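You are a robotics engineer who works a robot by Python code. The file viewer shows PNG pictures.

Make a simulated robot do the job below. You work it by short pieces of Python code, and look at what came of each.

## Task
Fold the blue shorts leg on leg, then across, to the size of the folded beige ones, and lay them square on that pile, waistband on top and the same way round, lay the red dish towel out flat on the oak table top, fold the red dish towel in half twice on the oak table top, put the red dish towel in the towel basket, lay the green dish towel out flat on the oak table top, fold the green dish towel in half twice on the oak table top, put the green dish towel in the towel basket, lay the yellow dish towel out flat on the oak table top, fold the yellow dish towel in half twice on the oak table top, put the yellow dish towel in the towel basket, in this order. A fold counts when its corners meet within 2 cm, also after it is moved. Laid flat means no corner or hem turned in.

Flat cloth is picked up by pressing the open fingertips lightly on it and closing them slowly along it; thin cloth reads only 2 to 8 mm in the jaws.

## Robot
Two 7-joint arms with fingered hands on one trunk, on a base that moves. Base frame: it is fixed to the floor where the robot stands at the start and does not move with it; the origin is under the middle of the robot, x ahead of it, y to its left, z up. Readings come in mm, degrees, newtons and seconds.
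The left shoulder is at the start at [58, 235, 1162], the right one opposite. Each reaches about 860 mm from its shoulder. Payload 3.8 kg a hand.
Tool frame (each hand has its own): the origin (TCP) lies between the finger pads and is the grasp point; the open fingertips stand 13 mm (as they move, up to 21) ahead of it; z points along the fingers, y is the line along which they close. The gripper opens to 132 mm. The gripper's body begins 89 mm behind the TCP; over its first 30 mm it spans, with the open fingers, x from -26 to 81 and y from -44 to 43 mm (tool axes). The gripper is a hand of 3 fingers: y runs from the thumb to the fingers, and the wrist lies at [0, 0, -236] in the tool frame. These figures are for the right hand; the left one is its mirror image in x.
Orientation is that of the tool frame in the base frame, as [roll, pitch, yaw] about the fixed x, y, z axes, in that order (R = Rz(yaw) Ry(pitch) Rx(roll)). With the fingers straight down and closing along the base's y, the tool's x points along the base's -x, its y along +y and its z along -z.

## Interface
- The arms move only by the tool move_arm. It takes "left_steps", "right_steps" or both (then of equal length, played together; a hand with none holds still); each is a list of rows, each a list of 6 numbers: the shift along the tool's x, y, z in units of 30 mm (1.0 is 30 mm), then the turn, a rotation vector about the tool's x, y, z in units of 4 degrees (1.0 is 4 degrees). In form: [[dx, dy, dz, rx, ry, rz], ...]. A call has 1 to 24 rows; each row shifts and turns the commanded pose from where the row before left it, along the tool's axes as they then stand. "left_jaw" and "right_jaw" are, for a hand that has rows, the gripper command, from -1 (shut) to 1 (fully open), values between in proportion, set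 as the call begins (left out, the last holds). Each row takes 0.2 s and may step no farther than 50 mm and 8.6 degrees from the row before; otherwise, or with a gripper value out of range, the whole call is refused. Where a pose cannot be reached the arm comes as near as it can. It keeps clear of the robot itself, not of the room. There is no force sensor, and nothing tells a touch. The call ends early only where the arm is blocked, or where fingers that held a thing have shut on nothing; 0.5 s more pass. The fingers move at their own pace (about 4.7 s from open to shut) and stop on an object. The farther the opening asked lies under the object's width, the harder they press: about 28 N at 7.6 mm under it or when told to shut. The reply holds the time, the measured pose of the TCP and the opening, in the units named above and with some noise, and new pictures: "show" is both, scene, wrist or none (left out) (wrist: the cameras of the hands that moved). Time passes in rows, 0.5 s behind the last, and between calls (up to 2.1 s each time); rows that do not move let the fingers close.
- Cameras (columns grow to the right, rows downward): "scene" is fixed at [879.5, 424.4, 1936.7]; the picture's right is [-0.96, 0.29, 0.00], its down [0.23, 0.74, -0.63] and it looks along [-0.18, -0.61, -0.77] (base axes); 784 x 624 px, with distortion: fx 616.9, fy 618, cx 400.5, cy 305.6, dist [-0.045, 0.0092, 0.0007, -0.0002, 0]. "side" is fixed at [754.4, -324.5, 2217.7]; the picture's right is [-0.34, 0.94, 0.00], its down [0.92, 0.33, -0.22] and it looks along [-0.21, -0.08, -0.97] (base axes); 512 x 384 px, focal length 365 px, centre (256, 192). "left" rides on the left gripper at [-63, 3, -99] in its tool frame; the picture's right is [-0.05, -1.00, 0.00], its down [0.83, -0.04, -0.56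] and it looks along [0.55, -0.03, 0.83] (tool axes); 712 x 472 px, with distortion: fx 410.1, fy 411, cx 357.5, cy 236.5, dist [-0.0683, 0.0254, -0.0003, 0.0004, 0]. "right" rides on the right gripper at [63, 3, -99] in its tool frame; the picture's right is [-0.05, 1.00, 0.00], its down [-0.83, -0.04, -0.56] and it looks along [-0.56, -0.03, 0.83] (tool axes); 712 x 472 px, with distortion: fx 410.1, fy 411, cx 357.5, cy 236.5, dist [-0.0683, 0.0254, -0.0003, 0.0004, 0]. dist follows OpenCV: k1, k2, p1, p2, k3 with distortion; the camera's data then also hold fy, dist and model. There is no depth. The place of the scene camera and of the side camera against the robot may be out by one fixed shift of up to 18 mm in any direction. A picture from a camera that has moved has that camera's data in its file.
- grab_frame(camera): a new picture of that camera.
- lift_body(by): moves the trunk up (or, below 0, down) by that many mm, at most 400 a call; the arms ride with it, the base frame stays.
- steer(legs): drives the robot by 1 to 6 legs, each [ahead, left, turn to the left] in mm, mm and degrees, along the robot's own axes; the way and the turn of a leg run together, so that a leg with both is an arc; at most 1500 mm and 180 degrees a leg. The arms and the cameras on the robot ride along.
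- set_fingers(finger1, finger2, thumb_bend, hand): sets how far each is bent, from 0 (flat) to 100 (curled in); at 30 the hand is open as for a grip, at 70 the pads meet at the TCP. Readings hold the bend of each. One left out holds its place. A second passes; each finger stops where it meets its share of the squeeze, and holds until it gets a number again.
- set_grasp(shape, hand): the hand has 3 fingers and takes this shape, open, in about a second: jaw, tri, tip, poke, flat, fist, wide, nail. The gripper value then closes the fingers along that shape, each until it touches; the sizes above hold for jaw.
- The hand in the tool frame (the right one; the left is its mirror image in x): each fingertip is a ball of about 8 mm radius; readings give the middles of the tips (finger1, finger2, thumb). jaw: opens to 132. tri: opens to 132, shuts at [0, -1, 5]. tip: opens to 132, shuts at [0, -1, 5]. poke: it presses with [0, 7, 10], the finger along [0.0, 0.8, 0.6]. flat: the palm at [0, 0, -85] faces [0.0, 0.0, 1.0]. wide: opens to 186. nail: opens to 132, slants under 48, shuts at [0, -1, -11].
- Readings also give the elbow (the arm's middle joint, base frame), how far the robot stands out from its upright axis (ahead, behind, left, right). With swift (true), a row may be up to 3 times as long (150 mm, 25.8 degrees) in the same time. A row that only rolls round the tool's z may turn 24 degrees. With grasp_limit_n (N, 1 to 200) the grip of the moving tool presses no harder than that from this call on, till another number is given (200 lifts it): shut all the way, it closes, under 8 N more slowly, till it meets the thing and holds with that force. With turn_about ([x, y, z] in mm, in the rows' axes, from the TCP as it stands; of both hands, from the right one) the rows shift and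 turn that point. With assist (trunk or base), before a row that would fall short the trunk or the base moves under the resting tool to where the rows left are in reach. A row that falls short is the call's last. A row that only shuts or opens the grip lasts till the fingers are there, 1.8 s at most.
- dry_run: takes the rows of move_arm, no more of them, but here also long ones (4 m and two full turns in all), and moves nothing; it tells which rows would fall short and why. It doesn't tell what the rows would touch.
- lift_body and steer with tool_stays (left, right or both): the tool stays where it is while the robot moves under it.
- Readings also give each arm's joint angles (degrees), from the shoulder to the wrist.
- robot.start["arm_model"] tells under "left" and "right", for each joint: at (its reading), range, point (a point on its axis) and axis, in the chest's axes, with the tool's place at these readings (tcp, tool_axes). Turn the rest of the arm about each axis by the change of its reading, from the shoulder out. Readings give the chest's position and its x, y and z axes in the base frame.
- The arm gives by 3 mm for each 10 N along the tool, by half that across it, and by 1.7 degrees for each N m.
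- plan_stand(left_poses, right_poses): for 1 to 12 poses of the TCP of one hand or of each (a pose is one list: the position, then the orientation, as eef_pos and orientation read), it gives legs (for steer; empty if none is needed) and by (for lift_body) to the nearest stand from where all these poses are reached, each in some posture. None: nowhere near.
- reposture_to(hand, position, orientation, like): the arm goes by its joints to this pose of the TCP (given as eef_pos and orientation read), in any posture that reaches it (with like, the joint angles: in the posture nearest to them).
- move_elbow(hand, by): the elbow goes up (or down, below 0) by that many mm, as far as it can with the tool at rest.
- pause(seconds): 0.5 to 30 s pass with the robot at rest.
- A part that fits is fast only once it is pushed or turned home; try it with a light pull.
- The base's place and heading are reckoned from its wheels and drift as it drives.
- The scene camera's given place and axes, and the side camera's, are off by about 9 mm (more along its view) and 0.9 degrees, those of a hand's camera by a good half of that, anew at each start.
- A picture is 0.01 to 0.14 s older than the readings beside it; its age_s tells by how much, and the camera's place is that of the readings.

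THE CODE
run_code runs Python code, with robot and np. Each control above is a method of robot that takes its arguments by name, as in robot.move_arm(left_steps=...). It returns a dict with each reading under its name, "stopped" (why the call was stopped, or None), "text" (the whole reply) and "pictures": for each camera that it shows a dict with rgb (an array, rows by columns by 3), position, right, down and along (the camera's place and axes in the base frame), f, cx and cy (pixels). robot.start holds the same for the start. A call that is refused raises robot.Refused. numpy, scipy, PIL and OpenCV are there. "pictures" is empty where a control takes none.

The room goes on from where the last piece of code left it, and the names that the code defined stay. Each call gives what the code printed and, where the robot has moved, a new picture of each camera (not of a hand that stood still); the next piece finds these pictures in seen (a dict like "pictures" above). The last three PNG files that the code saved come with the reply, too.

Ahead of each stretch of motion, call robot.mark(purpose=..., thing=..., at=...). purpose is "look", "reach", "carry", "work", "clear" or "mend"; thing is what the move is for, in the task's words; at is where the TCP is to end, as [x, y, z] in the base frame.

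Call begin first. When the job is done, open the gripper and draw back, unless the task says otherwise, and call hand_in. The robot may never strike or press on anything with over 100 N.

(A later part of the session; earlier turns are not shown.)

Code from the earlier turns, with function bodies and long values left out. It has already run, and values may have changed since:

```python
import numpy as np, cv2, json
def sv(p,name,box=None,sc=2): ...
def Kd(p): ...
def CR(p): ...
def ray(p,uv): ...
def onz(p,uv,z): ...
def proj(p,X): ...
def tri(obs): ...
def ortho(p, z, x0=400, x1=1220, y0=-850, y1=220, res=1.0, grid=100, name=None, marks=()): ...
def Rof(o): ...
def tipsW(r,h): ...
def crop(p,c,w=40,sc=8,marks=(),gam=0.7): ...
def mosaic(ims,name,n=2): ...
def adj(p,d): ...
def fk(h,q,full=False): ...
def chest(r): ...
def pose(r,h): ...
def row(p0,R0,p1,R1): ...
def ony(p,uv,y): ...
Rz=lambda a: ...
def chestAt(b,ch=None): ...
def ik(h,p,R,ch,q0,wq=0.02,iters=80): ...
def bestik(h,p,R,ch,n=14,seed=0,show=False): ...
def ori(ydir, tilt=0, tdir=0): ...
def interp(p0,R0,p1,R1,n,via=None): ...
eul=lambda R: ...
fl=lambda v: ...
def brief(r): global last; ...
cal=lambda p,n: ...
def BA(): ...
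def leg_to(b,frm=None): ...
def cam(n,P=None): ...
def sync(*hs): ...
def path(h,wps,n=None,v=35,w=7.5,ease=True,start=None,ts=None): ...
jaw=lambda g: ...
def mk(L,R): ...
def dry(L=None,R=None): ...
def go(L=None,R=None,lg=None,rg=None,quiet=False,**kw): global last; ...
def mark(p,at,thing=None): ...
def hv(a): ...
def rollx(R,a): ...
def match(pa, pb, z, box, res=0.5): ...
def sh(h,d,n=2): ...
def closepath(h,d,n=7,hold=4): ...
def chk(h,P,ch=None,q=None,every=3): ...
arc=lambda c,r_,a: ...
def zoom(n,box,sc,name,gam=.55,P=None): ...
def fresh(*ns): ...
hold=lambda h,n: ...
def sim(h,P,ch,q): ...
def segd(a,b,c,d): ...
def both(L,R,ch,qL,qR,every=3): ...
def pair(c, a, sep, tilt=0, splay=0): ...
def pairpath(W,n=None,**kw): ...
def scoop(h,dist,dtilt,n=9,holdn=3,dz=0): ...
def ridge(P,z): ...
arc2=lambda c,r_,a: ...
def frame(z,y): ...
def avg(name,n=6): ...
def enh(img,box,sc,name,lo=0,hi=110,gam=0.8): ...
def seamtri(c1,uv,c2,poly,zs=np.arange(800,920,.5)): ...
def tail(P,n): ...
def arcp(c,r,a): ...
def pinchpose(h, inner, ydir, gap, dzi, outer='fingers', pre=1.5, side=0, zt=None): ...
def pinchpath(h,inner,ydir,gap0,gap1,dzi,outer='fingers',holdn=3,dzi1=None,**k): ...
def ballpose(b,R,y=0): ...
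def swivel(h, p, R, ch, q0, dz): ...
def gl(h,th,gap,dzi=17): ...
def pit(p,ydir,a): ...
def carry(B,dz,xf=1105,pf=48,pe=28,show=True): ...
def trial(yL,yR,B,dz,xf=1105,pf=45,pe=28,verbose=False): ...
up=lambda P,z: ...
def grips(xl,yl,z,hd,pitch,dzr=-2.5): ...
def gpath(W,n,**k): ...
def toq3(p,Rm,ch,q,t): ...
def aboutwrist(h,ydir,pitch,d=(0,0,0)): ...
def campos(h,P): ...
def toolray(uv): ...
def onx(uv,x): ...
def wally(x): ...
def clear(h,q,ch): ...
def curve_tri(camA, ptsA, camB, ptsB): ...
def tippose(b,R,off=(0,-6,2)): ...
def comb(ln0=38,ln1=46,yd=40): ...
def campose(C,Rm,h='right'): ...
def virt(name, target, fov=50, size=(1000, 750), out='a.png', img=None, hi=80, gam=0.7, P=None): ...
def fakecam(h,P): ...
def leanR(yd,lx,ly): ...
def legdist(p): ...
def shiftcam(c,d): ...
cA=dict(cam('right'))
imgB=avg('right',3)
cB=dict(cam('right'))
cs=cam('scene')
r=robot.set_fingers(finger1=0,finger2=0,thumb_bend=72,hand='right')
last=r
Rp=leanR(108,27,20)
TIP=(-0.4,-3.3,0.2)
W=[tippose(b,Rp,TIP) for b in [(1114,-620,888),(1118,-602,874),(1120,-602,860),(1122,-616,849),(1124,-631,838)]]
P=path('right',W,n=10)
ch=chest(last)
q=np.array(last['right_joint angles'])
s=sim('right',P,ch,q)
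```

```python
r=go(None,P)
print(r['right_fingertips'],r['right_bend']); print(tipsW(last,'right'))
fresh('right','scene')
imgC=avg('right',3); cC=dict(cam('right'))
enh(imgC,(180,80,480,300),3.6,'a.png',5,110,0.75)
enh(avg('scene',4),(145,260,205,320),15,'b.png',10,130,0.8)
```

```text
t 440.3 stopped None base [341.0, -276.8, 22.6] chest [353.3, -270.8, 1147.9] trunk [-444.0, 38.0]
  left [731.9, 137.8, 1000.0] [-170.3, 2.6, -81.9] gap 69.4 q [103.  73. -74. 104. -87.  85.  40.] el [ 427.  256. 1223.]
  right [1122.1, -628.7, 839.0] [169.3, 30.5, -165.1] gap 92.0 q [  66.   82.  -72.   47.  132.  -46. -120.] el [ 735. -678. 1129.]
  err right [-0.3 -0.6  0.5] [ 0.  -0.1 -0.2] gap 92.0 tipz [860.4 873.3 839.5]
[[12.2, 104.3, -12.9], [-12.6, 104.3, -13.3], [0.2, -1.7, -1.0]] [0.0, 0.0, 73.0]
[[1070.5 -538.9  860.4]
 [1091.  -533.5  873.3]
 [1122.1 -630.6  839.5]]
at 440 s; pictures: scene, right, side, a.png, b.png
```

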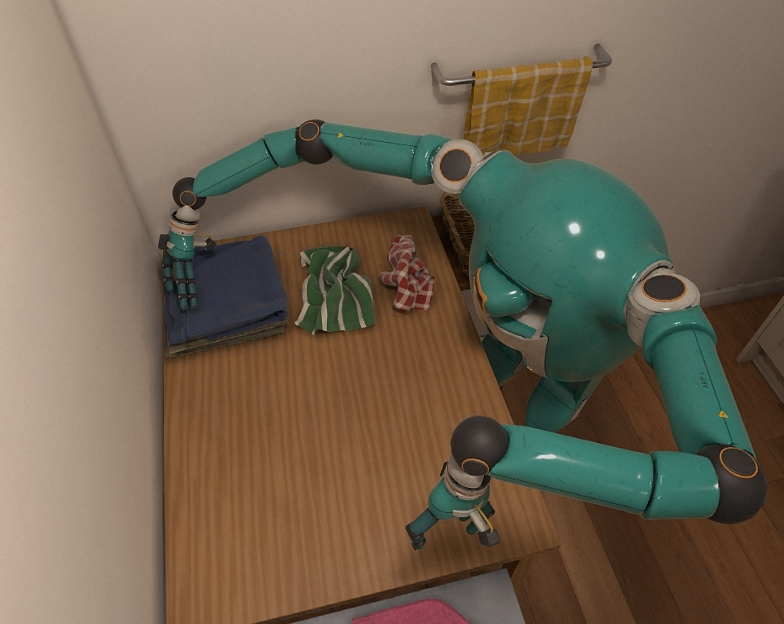

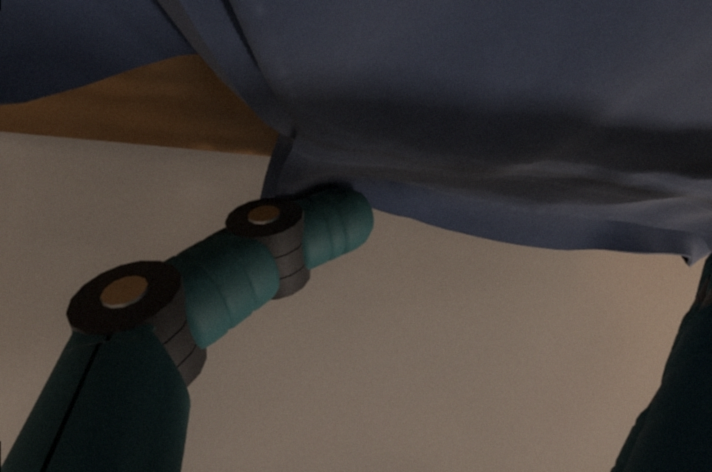

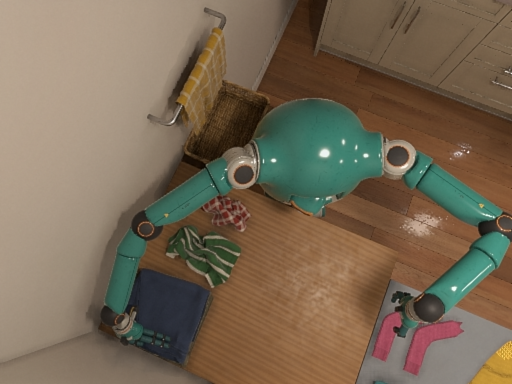

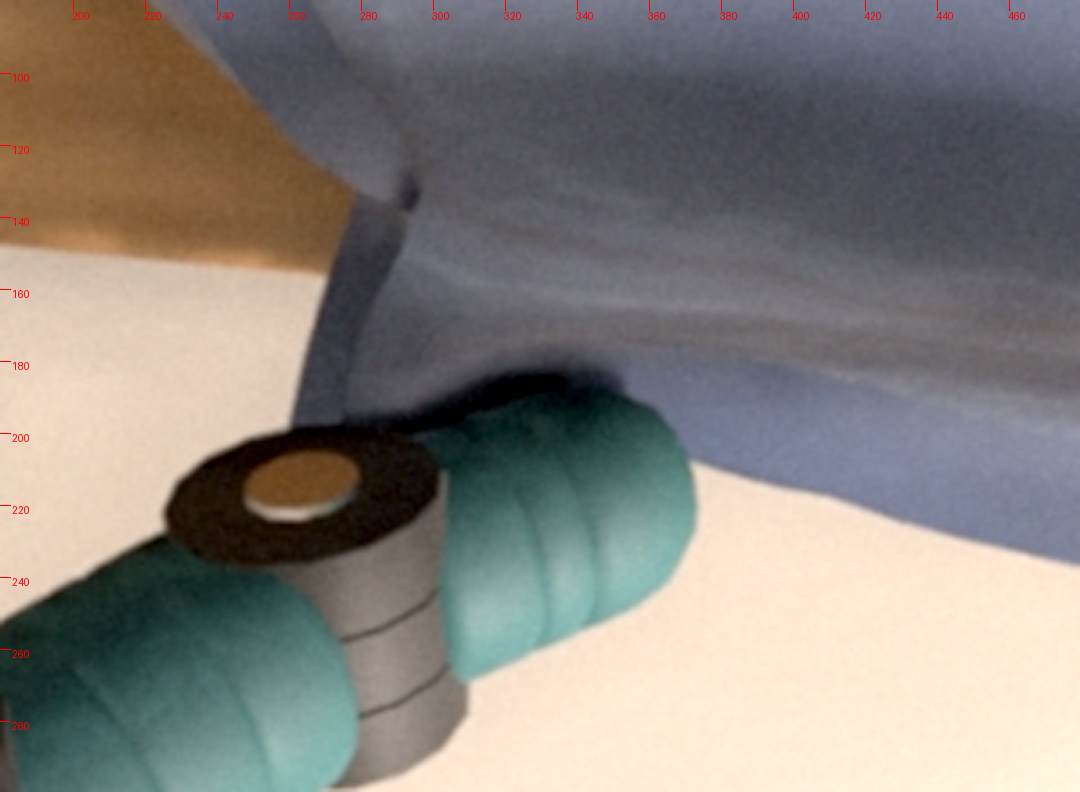

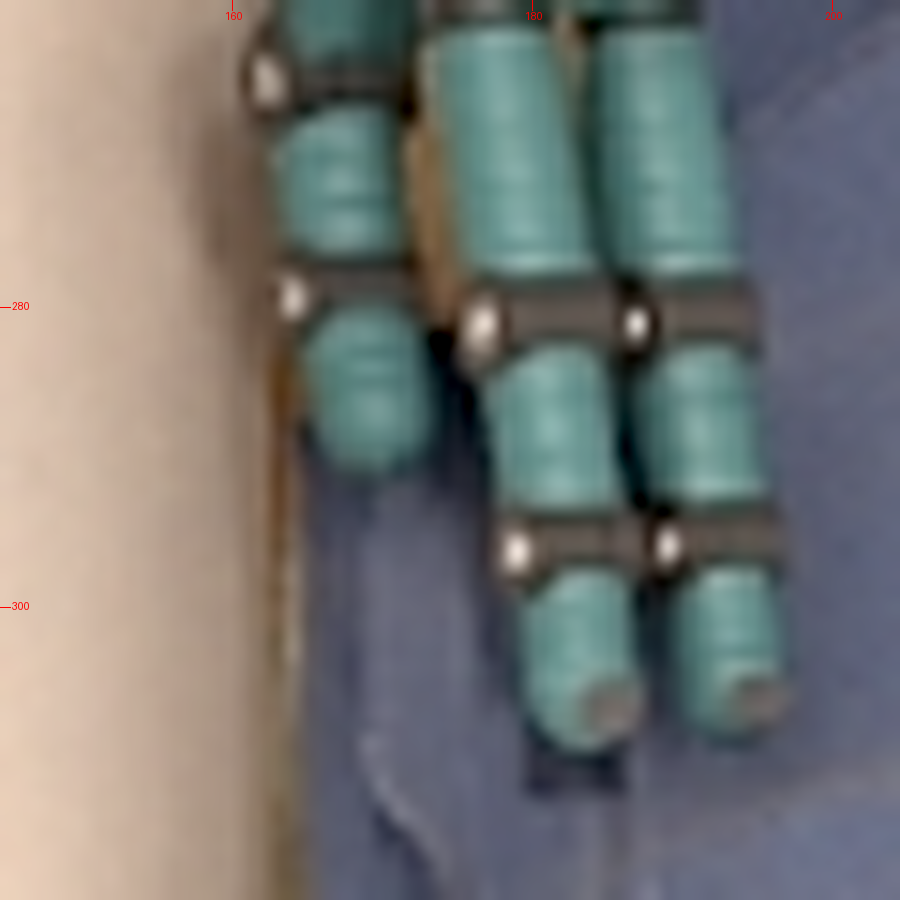

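```python
TIP=(0.2,-1.7,-1.0)
Rq=leanR(108,27,23)
W=[tippose((1127,-641,836),leanR(108,27,21),TIP),tippose((1130,-648,831),leanR(108,27,22),TIP),tippose((1131,-650,821),Rq,TIP)]
P=path('right',W,n=5)
ch=chest(last); q=np.array(last['right_joint angles'])
s=sim('right',P,ch,q); print([ (round(a[0],1),np.round(clear('right',a[1],ch))) for a in s])
mark('mend',(1131,-650,821))
r=go(None,P)
print(tipsW(last,'right'))
fresh('right','scene')
imgD=avg('right',3); cD=dict(cam('right'))
enh(imgD,(180,80,480,300),3.6,'a.png',5,110,0.75)
enh(avg('scene',4),(145,260,205,320),15,'b.png',10,130,0.8)
```

```text
[(0.1, array([164,  69,  59])), (0.1, array([167,  75,  50])), (0.1, array([170,  86,  40])), (0.2, array([174,  96,  35])), (0.2, array([176, 102,  33]))]
t 441.8 stopped None base [341.0, -276.8, 22.6] chest [352.9, -270.7, 1148.0] trunk [-444.0, 38.0]
  left [731.7, 137.9, 999.8] [-170.3, 2.6, -81.9] gap 69.4 q [103.  73. -74. 104. -87.  85.  40.] el [ 427.  256. 1223.]
  right [1130.7, -649.0, 822.4] [166.0, 30.9, -165.8] gap 90.1 q [  66.   71.  -66.   23.  137.  -57. -135.] el [ 756. -640. 1091.]
  err right [-0.3 -0.9  1.8] [0.1 0.  0.1] gap 90.1 tipz [848.5 861.6 824.3]
[[1077.7 -561.2  848.5]
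 [1098.2 -556.2  861.6]
 [1130.2 -649.8  824.3]]
at 442 s; pictures: scene, right, side, a.png, b.png
```

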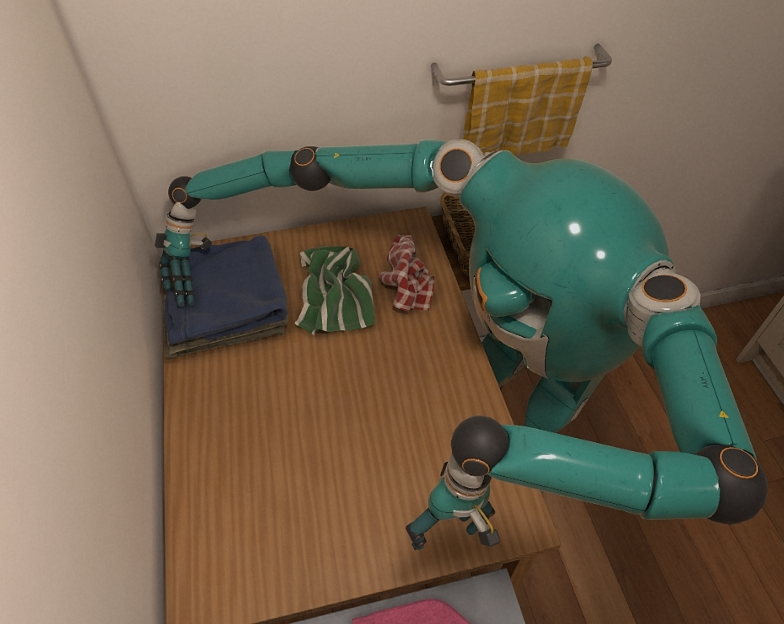

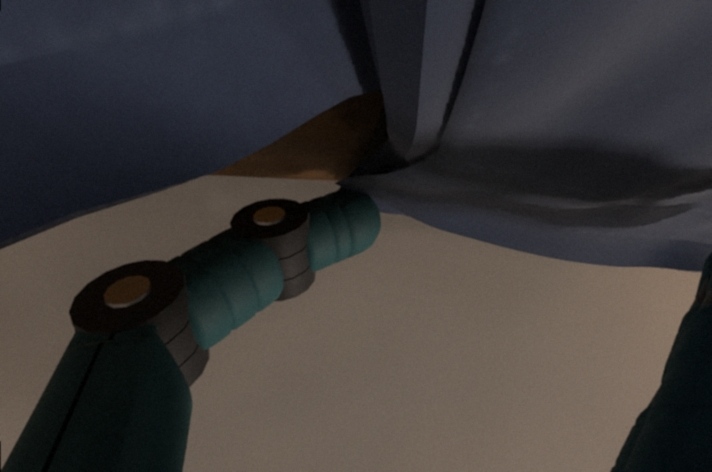

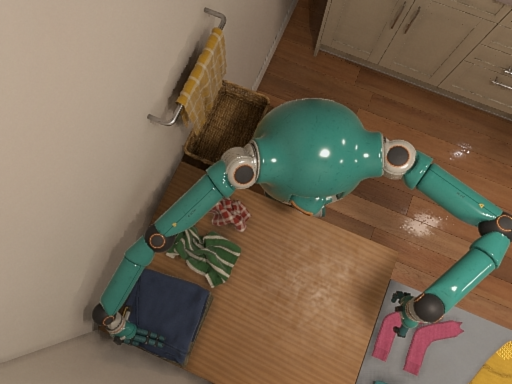

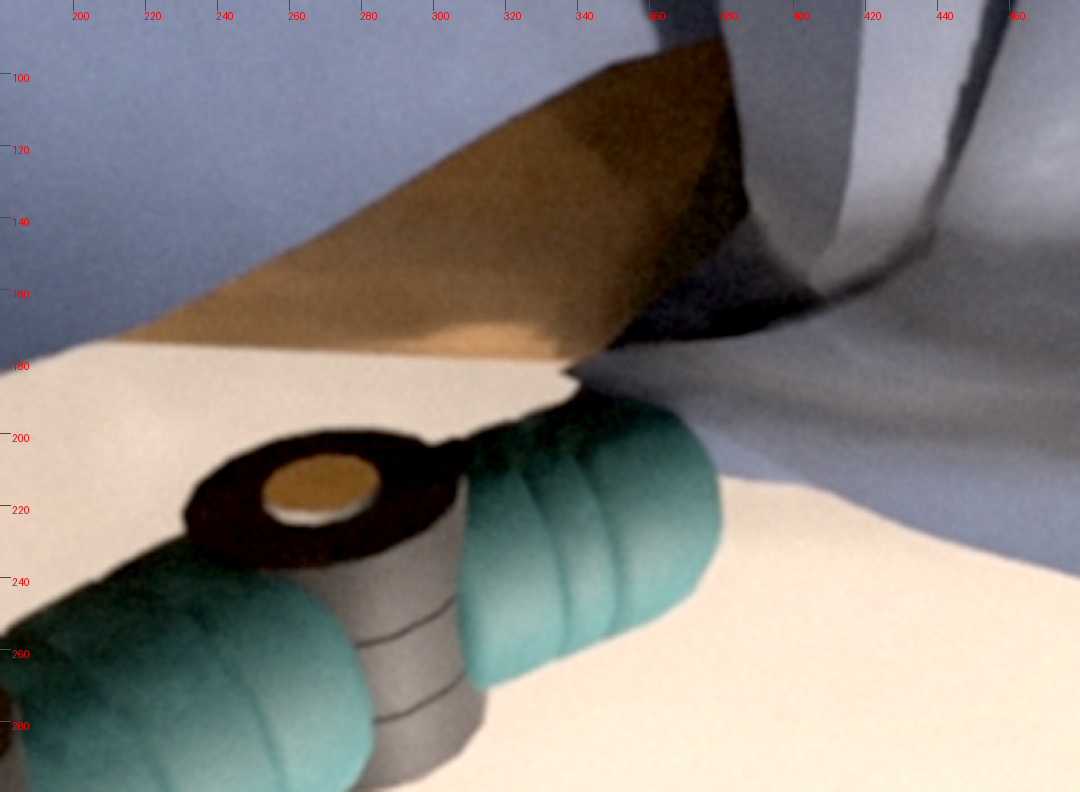

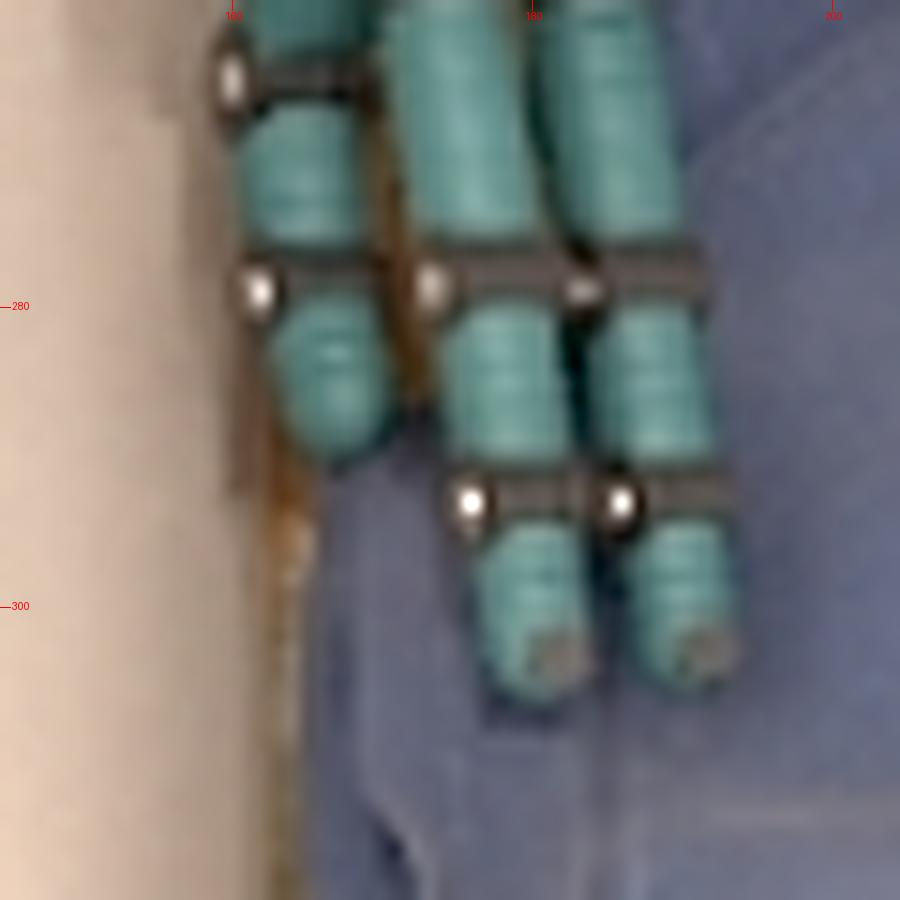

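```python
P=path('right',[tippose((1129,-648,845),leanR(108,27,22),TIP),((1114,-648,872),leanR(111,25,22)),((1101,-652,893),leanR(114,23,22))],n=5)
ch=chest(last); q=np.array(last['right_joint angles'])
s=sim('right',P,ch,q); print([ (round(a[0],1),np.round(clear('right',a[1],ch))) for a in s])
mark('clear',(1101,-652,893))
r=go(None,P)
fresh('right','scene')
imgB=avg('right',3); cB=dict(cam('right'))
enh(imgB,(250,60,550,260),3.6,'a.png',10,120,0.8)
enh(avg('scene',4),(145,260,205,320),15,'b.png',10,130,0.8)
```

```text
[(0.1, array([173,  94,  36])), (0.1, array([168,  79,  38])), (0.1, array([161,  65,  36])), (0.2, array([156,  56,  32])), (0.1, array([154,  52,  30]))]
t 443.1 stopped None base [341.0, -276.8, 22.6] chest [352.3, -271.1, 1148.9] trunk [-444.0, 38.0]
  left [732.0, 137.7, 999.9] [-170.3, 2.6, -81.9] gap 69.4 q [103.  72. -74. 104. -87.  85.  40.] el [ 427.  256. 1224.]
  right [1100.6, -652.5, 893.2] [168.9, 28.3, -158.9] gap 92.4 q [  68.   87.  -70.   46.  133.  -58. -127.] el [ 725. -691. 1157.]
  err right [-0.4 -0.5  0.2] [-0.1  0.1 -0.1] gap 92.4 tipz [916.2 928.3 893.8]
at 443 s; pictures: scene, right, side, a.png, b.png
```

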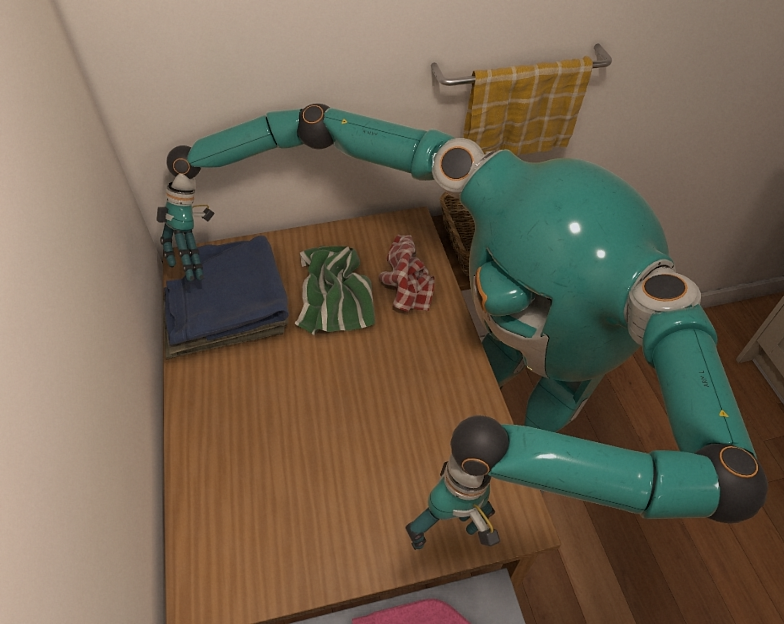

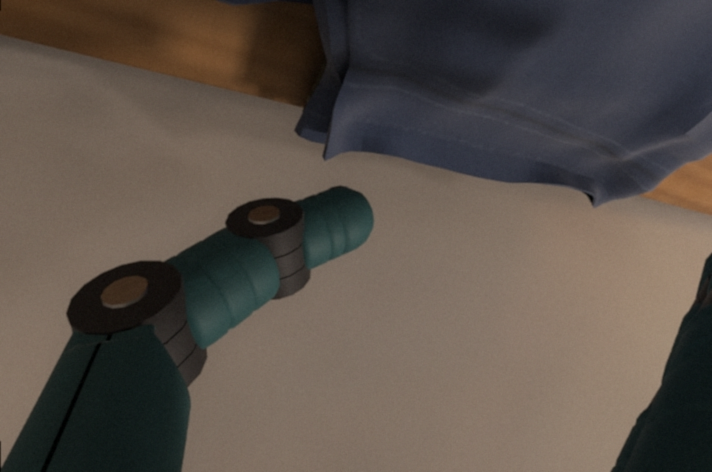

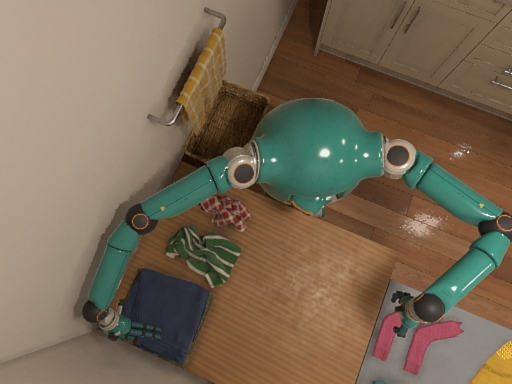

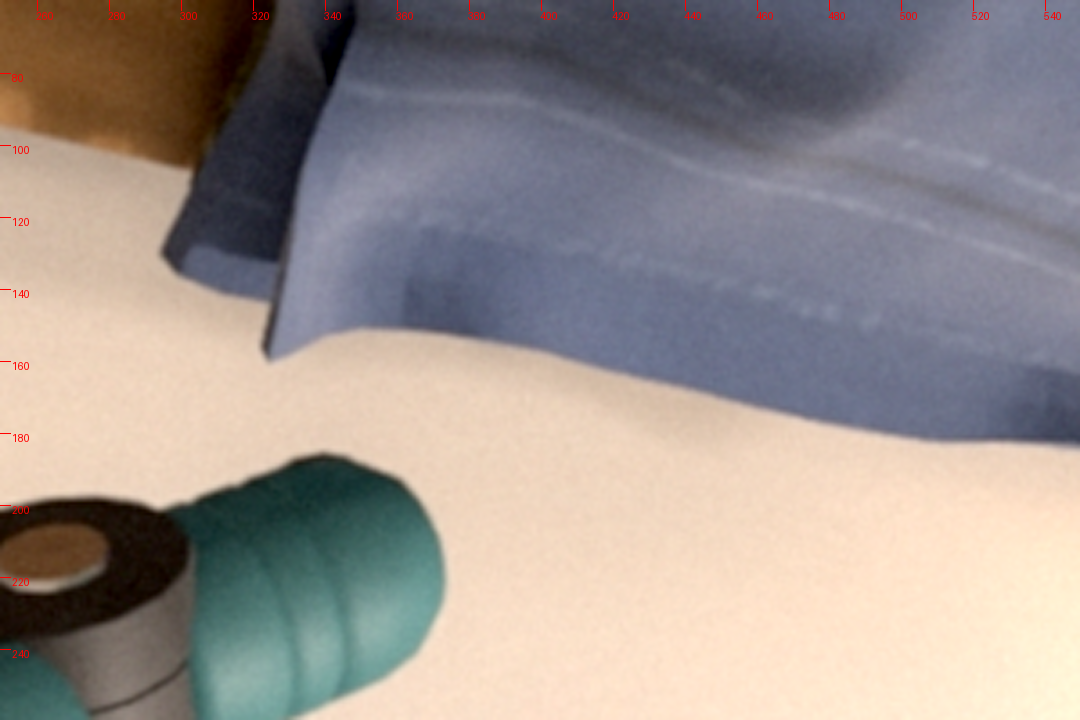

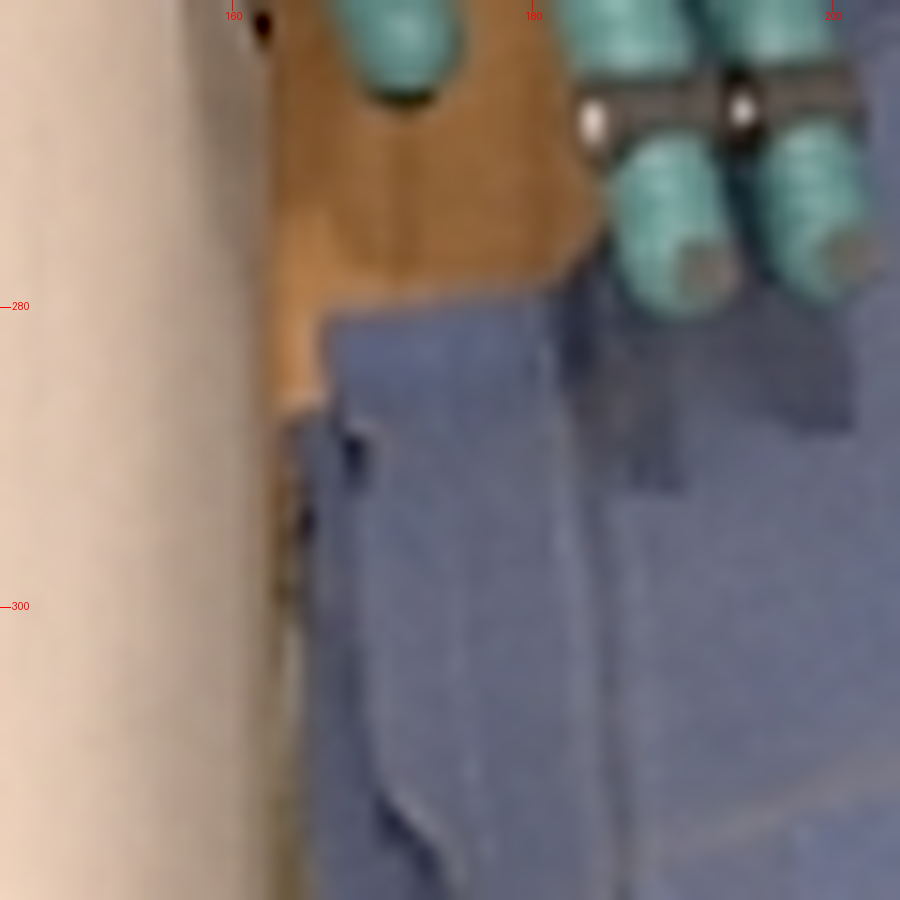

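```python
cs=cam('scene')
o=[]
for nm,uvB,uvS in (('W1',(324,158.5),(165.9,281.0)),('W2',(297.5,133),(163.3,287.6))):
    t=tri([(shiftcam(cB,(2,13,0)),uvB),(cs,uvS)]); print(nm,t); o.append(t[0])
d=o[0]-o[1]; print(d,np.linalg.norm(d[:2]),np.linalg.norm(d))
virt('right',(1115,-635,830),50,img=imgB,out='b.png')
```

```text
W1 (array([1128.6, -629.9,  848.4]), [0.14816864062489055, 0.14816864062495091])
W2 (array([1141.2, -634. ,  824.5]), [0.246230033862856, 0.24623003386274384])
[-12.6   4.1  23.9] 13.24192072317062 27.35450187704476
at 443 s; pictures: b.png
```

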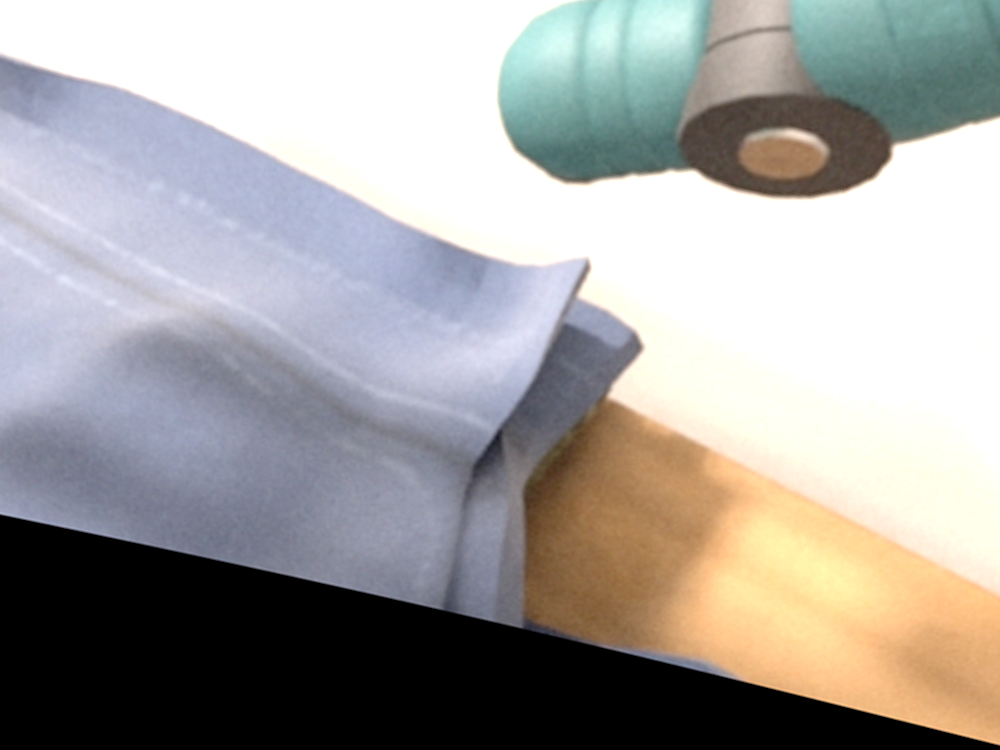

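```python
TH='red dish towel'
a=avg('scene',10); enh(a,(370,225,450,320),10.5,'a.png',10,200,0.8)
b=avg('side',10); enh(b,(190,185,260,240),14,'b.png',10,220,0.8)
enh(a,(285,235,385,345),9,'c.png',10,200,0.8)
```

```text
at 443 s; pictures: a.png, b.png, c.png
```

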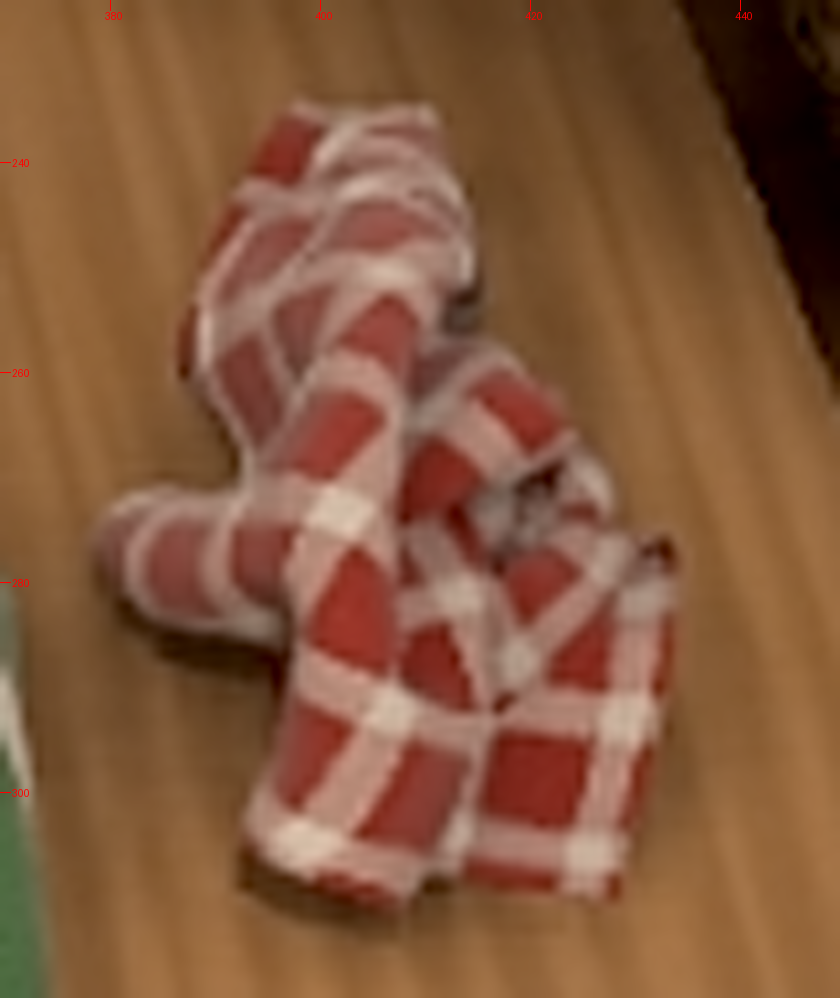

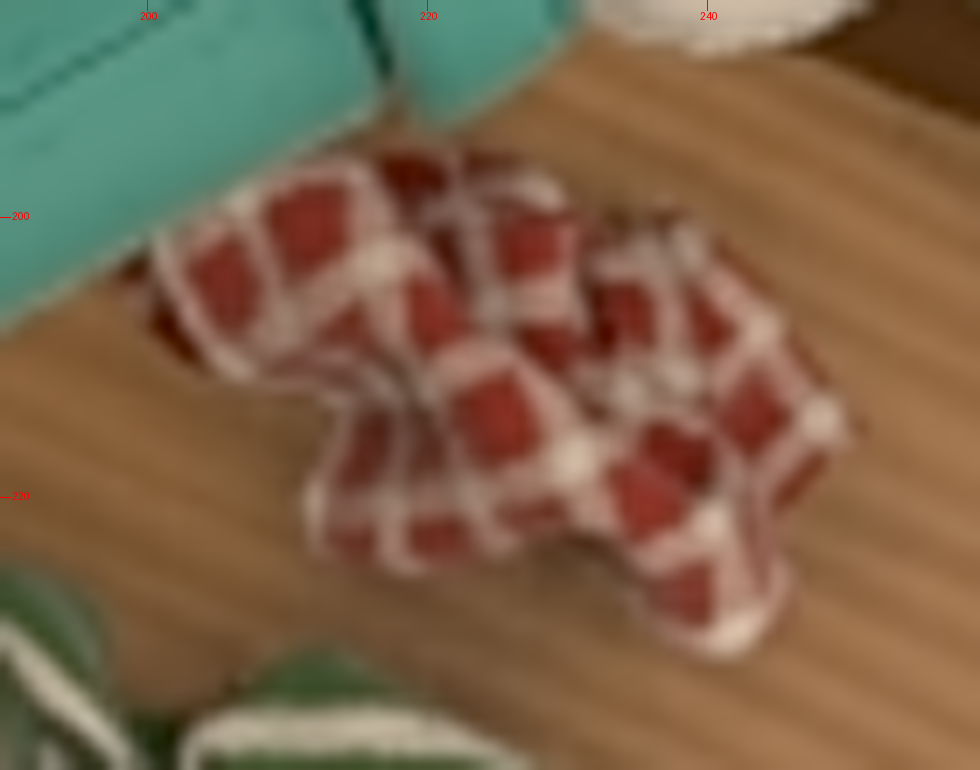

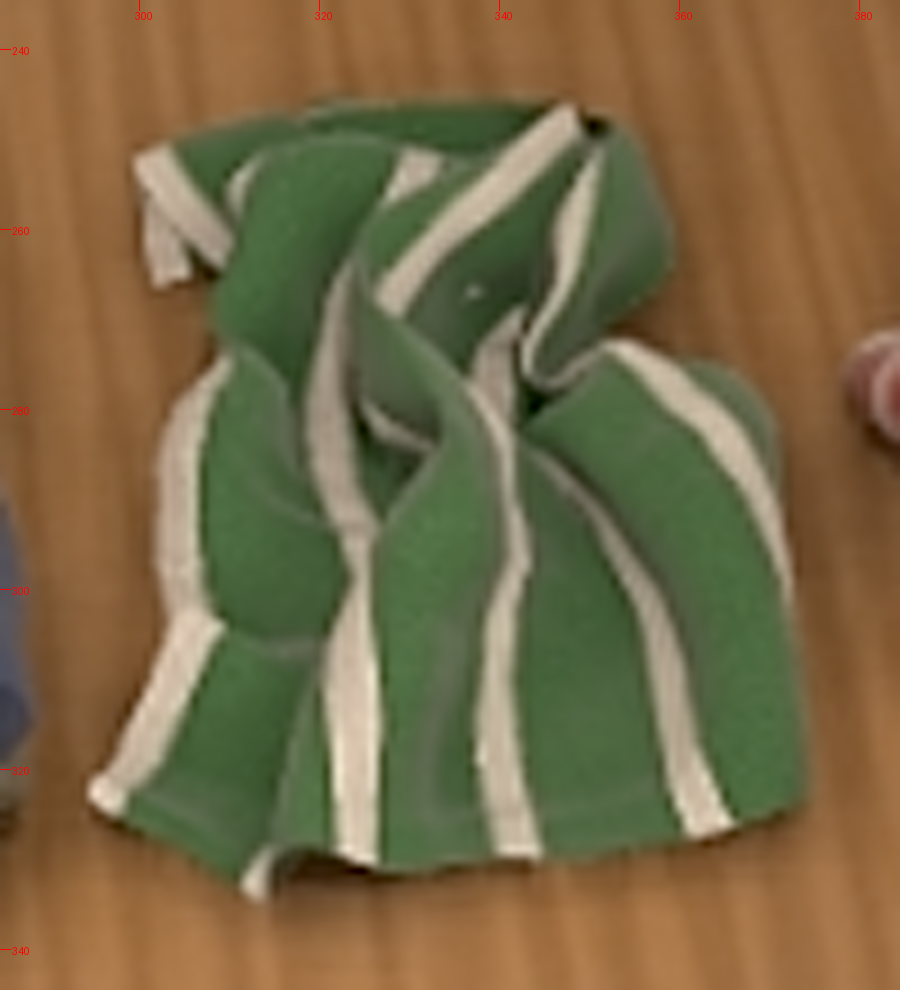

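```python
cs=cam('scene'); cd=cam('side')
print('A',onz(cs,(428.5,310.3),803),onz(cd,(250.5,215.5),803))
print('edge1',onz(cs,(434,281),803),'edge2',onz(cs,(413,308.5),803))
cs2=dict(cs); cs2['rgb']=a
ortho(cs2,805,470,900,-720,-370,0.42,50,'a.png')
cd2=dict(cd); cd2['rgb']=b
ortho(cd2,815,470,900,-720,-370,0.42,50,'b.png')
import inspect
print(np.round(ori(177),2)); print(np.round(ori(90,20,0),2))
```

```text
A [ 556.1 -411.4  803. ] [ 558.8 -413.9  803. ]
edge1 [ 515.  -493.9  803. ] edge2 [ 589.1 -426.6  803. ]
code3:16: RuntimeWarning: invalid value encountered in power
  I=Image.fromarray(np.clip(255*(im/255.)**0.75,0,255).astype('u1')); D=ImageDraw.Draw(I,'RGBA')
code3:16: RuntimeWarning: invalid value encountered in cast
  I=Image.fromarray(np.clip(255*(im/255.)**0.75,0,255).astype('u1')); D=ImageDraw.Draw(I,'RGBA')
[[-0.1 -1.   0. ]
 [-1.   0.1  0. ]
 [ 0.   0.  -1. ]]
[[-0.9  0.   0.3]
 [ 0.   1.   0. ]
 [-0.3  0.  -0.9]]
at 443 s; pictures: a.png, b.png
```

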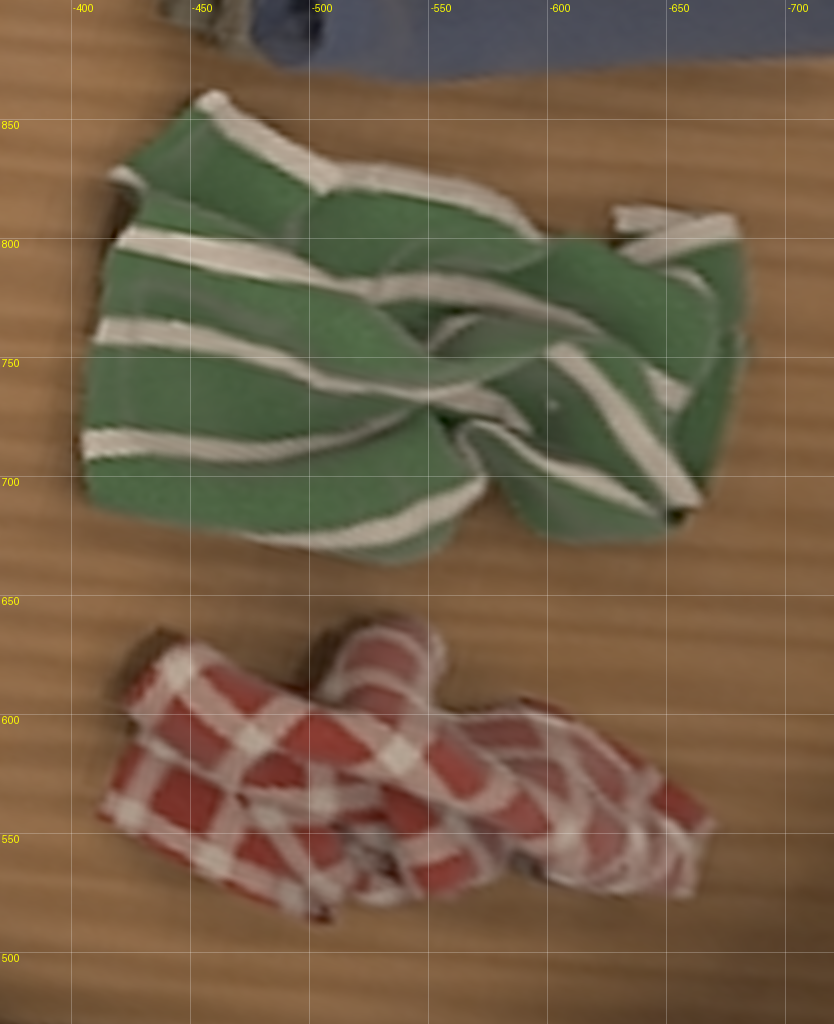

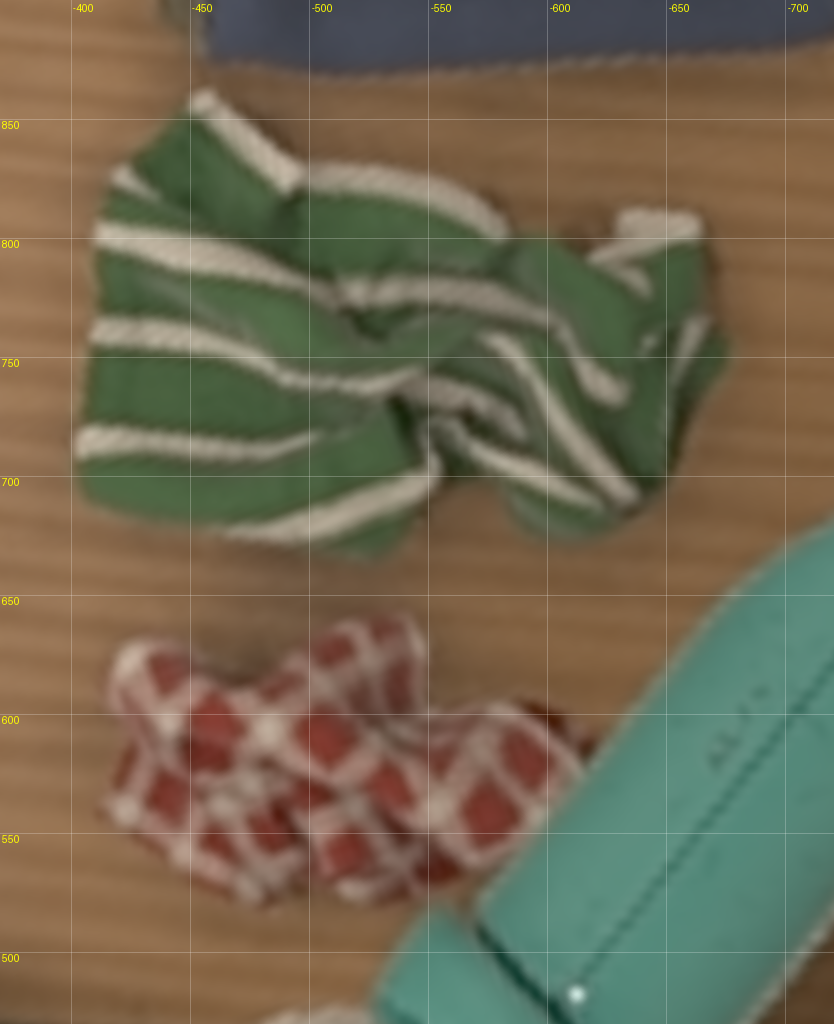

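```python
S1=(215,-150,-6)
ch=chest(last); qR=np.array(last['right_joint angles']); qL=np.array(last['left_joint angles'])
PR=path('right',[((1065,-515,945),leanR(118,21,5)),((1020,-370,990),ori(150,14,10)),((985,-245,1010),ori(178,10,20))],v=45)
s=sim('right',PR,ch,qR); print(len(PR),[ (round(a[0],1),np.round(clear('right',a[1],ch))) for a in s][::2]); print(np.round(s[-1][1]),np.round(s[-1][2]))
ch1=chestAt(S1); qe=s[-1][1]
print('after steer',clear('right',qe,ch1), [np.round(x) for x in fk('right',qe,ch1)][:1])
print(leg_to(S1))
pl=pinchpose('left',(557+45*np.cos(np.radians(-71)),-412+45*np.sin(np.radians(-71))),109,50,2.0,outer='fingers'); print(pl)
print(bestik('left',pl[0],pl[1],ch1,show=True))
```

```text
13 [(0.2, array([149,  45,  59])), (0.1, array([148,  49, 174])), (0.1, array([160,  72, 262])), (0.2, array([172, 103, 328])), (0.2, array([183, 144, 394])), (0.2, array([190, 189, 454])), (0.1, array([192, 228, 501]))]
[ 107.   60.  -78.   80.   94.  -85. -112.] [ 798. -518. 1225.]
after steer (89, 149, 324) [array([ 609., -220.,   34.])]
[-107.48834258513583, 145.16312913398275, -28.6]
(array([ 560.8, -423. ,  814.5]), array([[-0.9, -0.3,  0. ],
       [-0.3,  0.9, -0. ],
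       [ 0. , -0. , -1. ]]))
   left 0.1 16 [109.  -7. -89.  58. -87.  73.  22.] [ 543. -127. 1127.]
(0.13855929411378623, np.float64(16.299549600666023), array([109. ,  -6.7, -88.9,  58.3, -87.2,  73.2,  22.1]), array([ 543.4, -127.2, 1126.7]))
at 443 s; pictures: none, as the robot has not moved
```

```python
mark('clear',(985,-245,1010),'blue shorts')
r=go(None,PR,rg=60)
mark('reach',(560,-423,900))
r=robot.steer(legs=[leg_to(S1)]); last=r; sync(); brief(r)
```

```text
t 446.2 stopped None base [341.0, -276.8, 22.6] chest [353.0, -270.9, 1147.7] trunk [-444.0, 38.0]
  left [731.9, 137.7, 1000.3] [-170.3, 2.7, -81.9] gap 69.4 q [103.  73. -74. 104. -87.  85.  40.] el [ 427.  256. 1223.]
  right [984.7, -245.6, 1010.4] [-170.7, 3.6, -92.0] gap 60.1 q [ 108.   60.  -78.   80.   94.  -85. -112.] el [ 799. -518. 1227.]
  err right [-0.3 -0.6  0.4] [-0.1 -0.  -0.3] gap 60.1 tipz [ 998.7  999.9 1012.3]
t 448.5 stopped None base [214.9, -144.2, -5.5] chest [226.2, -150.2, 1147.7] trunk [-443.0, 39.0]
  left [753.3, 30.0, 1000.3] [-170.3, 2.6, -110.2] gap 69.4 q [103.  73. -74. 104. -87.  85.  40.] el [ 541.  279. 1223.]
  right [794.6, -427.1, 1010.7] [-170.6, 3.5, -119.8] gap 60.1 q [ 108.   60.  -78.   80.   94.  -85. -112.] el [ 501. -580. 1227.]
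at 448 s; pictures: scene, right, left, side
```

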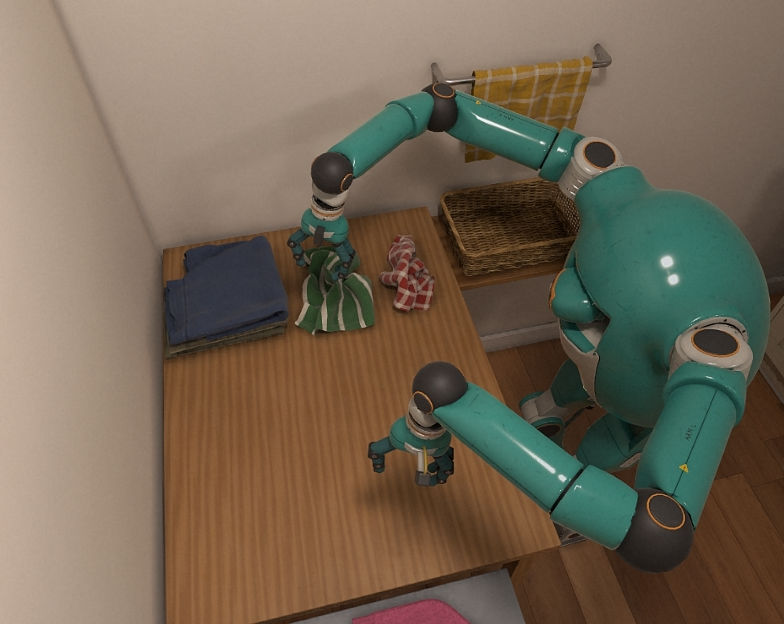

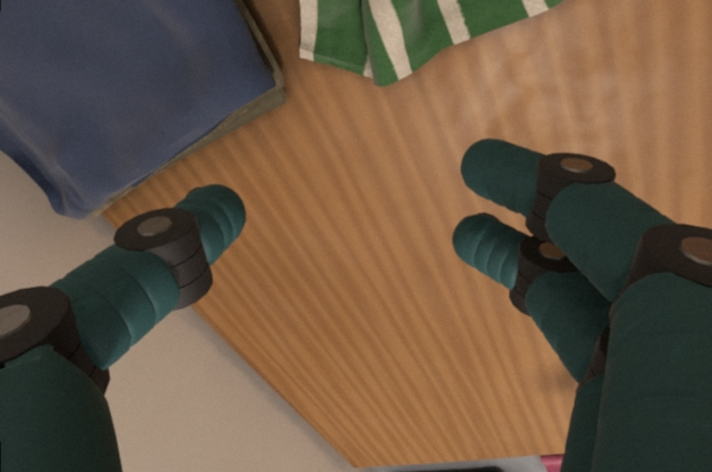

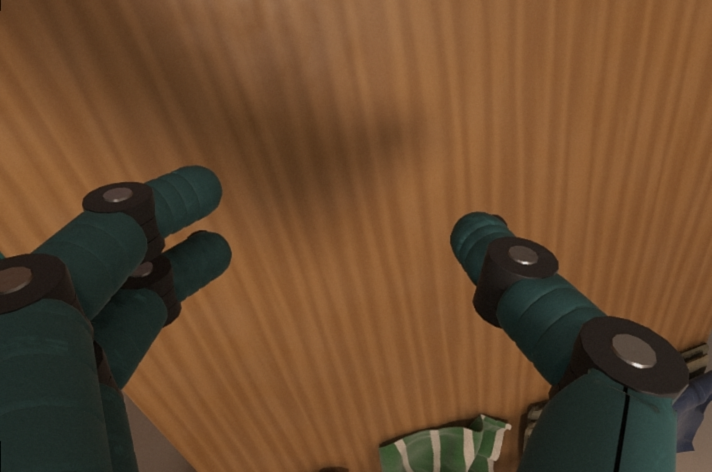

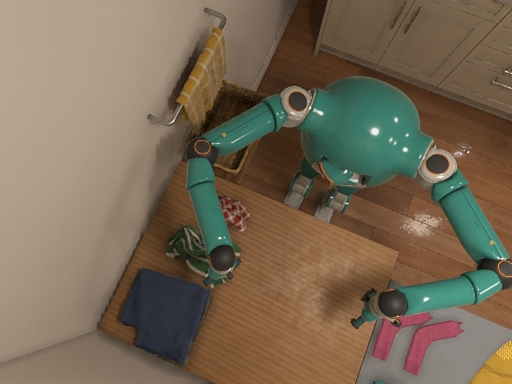

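```python
ch=chest(last); qL=np.array(last['left_joint angles']); qR=np.array(last['right_joint angles'])
PL=path('left',[((640,-230,950),ori(130)),((563,-410,875),ori(109))],v=45)
print(len(PL)); chk('left',PL)
print(dry(PL,None))
```

```text
13
   left 2 0 [712. -65. 988.] [106.  60. -74. 106. -85.  87.  44.] el [ 580.  220. 1218.]
   left 5 0 [ 663. -177.  964.] [108.  42. -76. 100. -84.  88.  44.] el [ 612.  122. 1204.]
   left 8 0 [ 616. -286.  932.] [110.  22. -77.  88. -86.  87.  38.] el [ 610.   13. 1184.]
   left 11 0 [ 570. -393.  884.] [111.   1. -80.  68. -88.  84.  26.] el [ 567.  -95. 1153.]
   left 12 0 [ 563. -410.  875.] [111.  -3. -80.  63. -89.  83.  23.] el [ 554. -113. 1147.]
every row is in reach
True
at 448 s; pictures: scene, side
```

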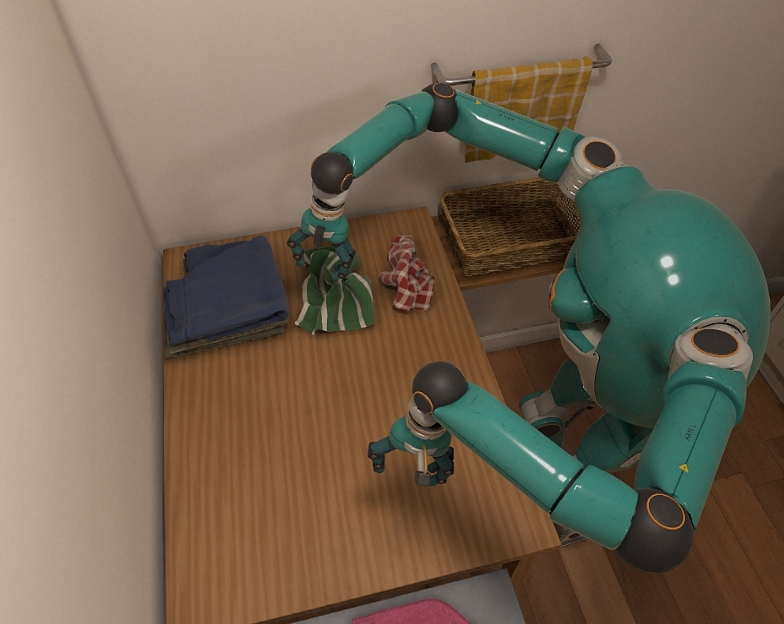

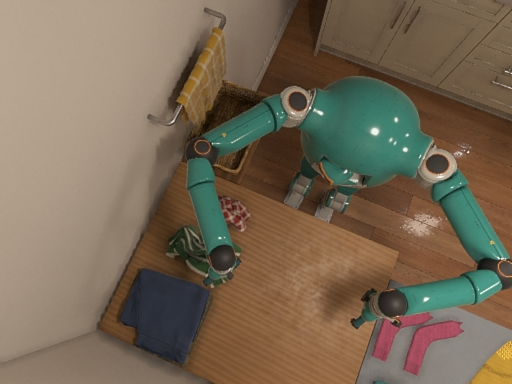

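```python
mark('reach',(563,-410,875))
r=go(PL,None,lg=46)
fresh('left','scene','side')
cl=dict(cam('left')); cl['rgb']=avg('left',3)
ortho(cl,803,490,660,-560,-360,0.2,20,'a.png')
```

```text
t 451.5 stopped None base [214.8, -143.9, -5.5] chest [226.7, -150.2, 1147.1] trunk [-443.0, 39.0]
  left [562.9, -409.6, 874.9] [179.8, 0.3, -161.1] gap 46.0 q [111.  -3. -80.  63. -89.  84.  23.] el [ 554. -114. 1146.]
  right [794.6, -427.2, 1010.5] [-170.7, 3.5, -119.8] gap 60.1 q [ 108.   60.  -78.   80.   94.  -85. -112.] el [ 502. -580. 1226.]
  err left [-0.1  0.4 -0.1] [ 0.3 -0.2 -0.1] gap 46.0 tipz [869.9 869.9 871.1]
at 451 s; pictures: scene, left, side, a.png
```

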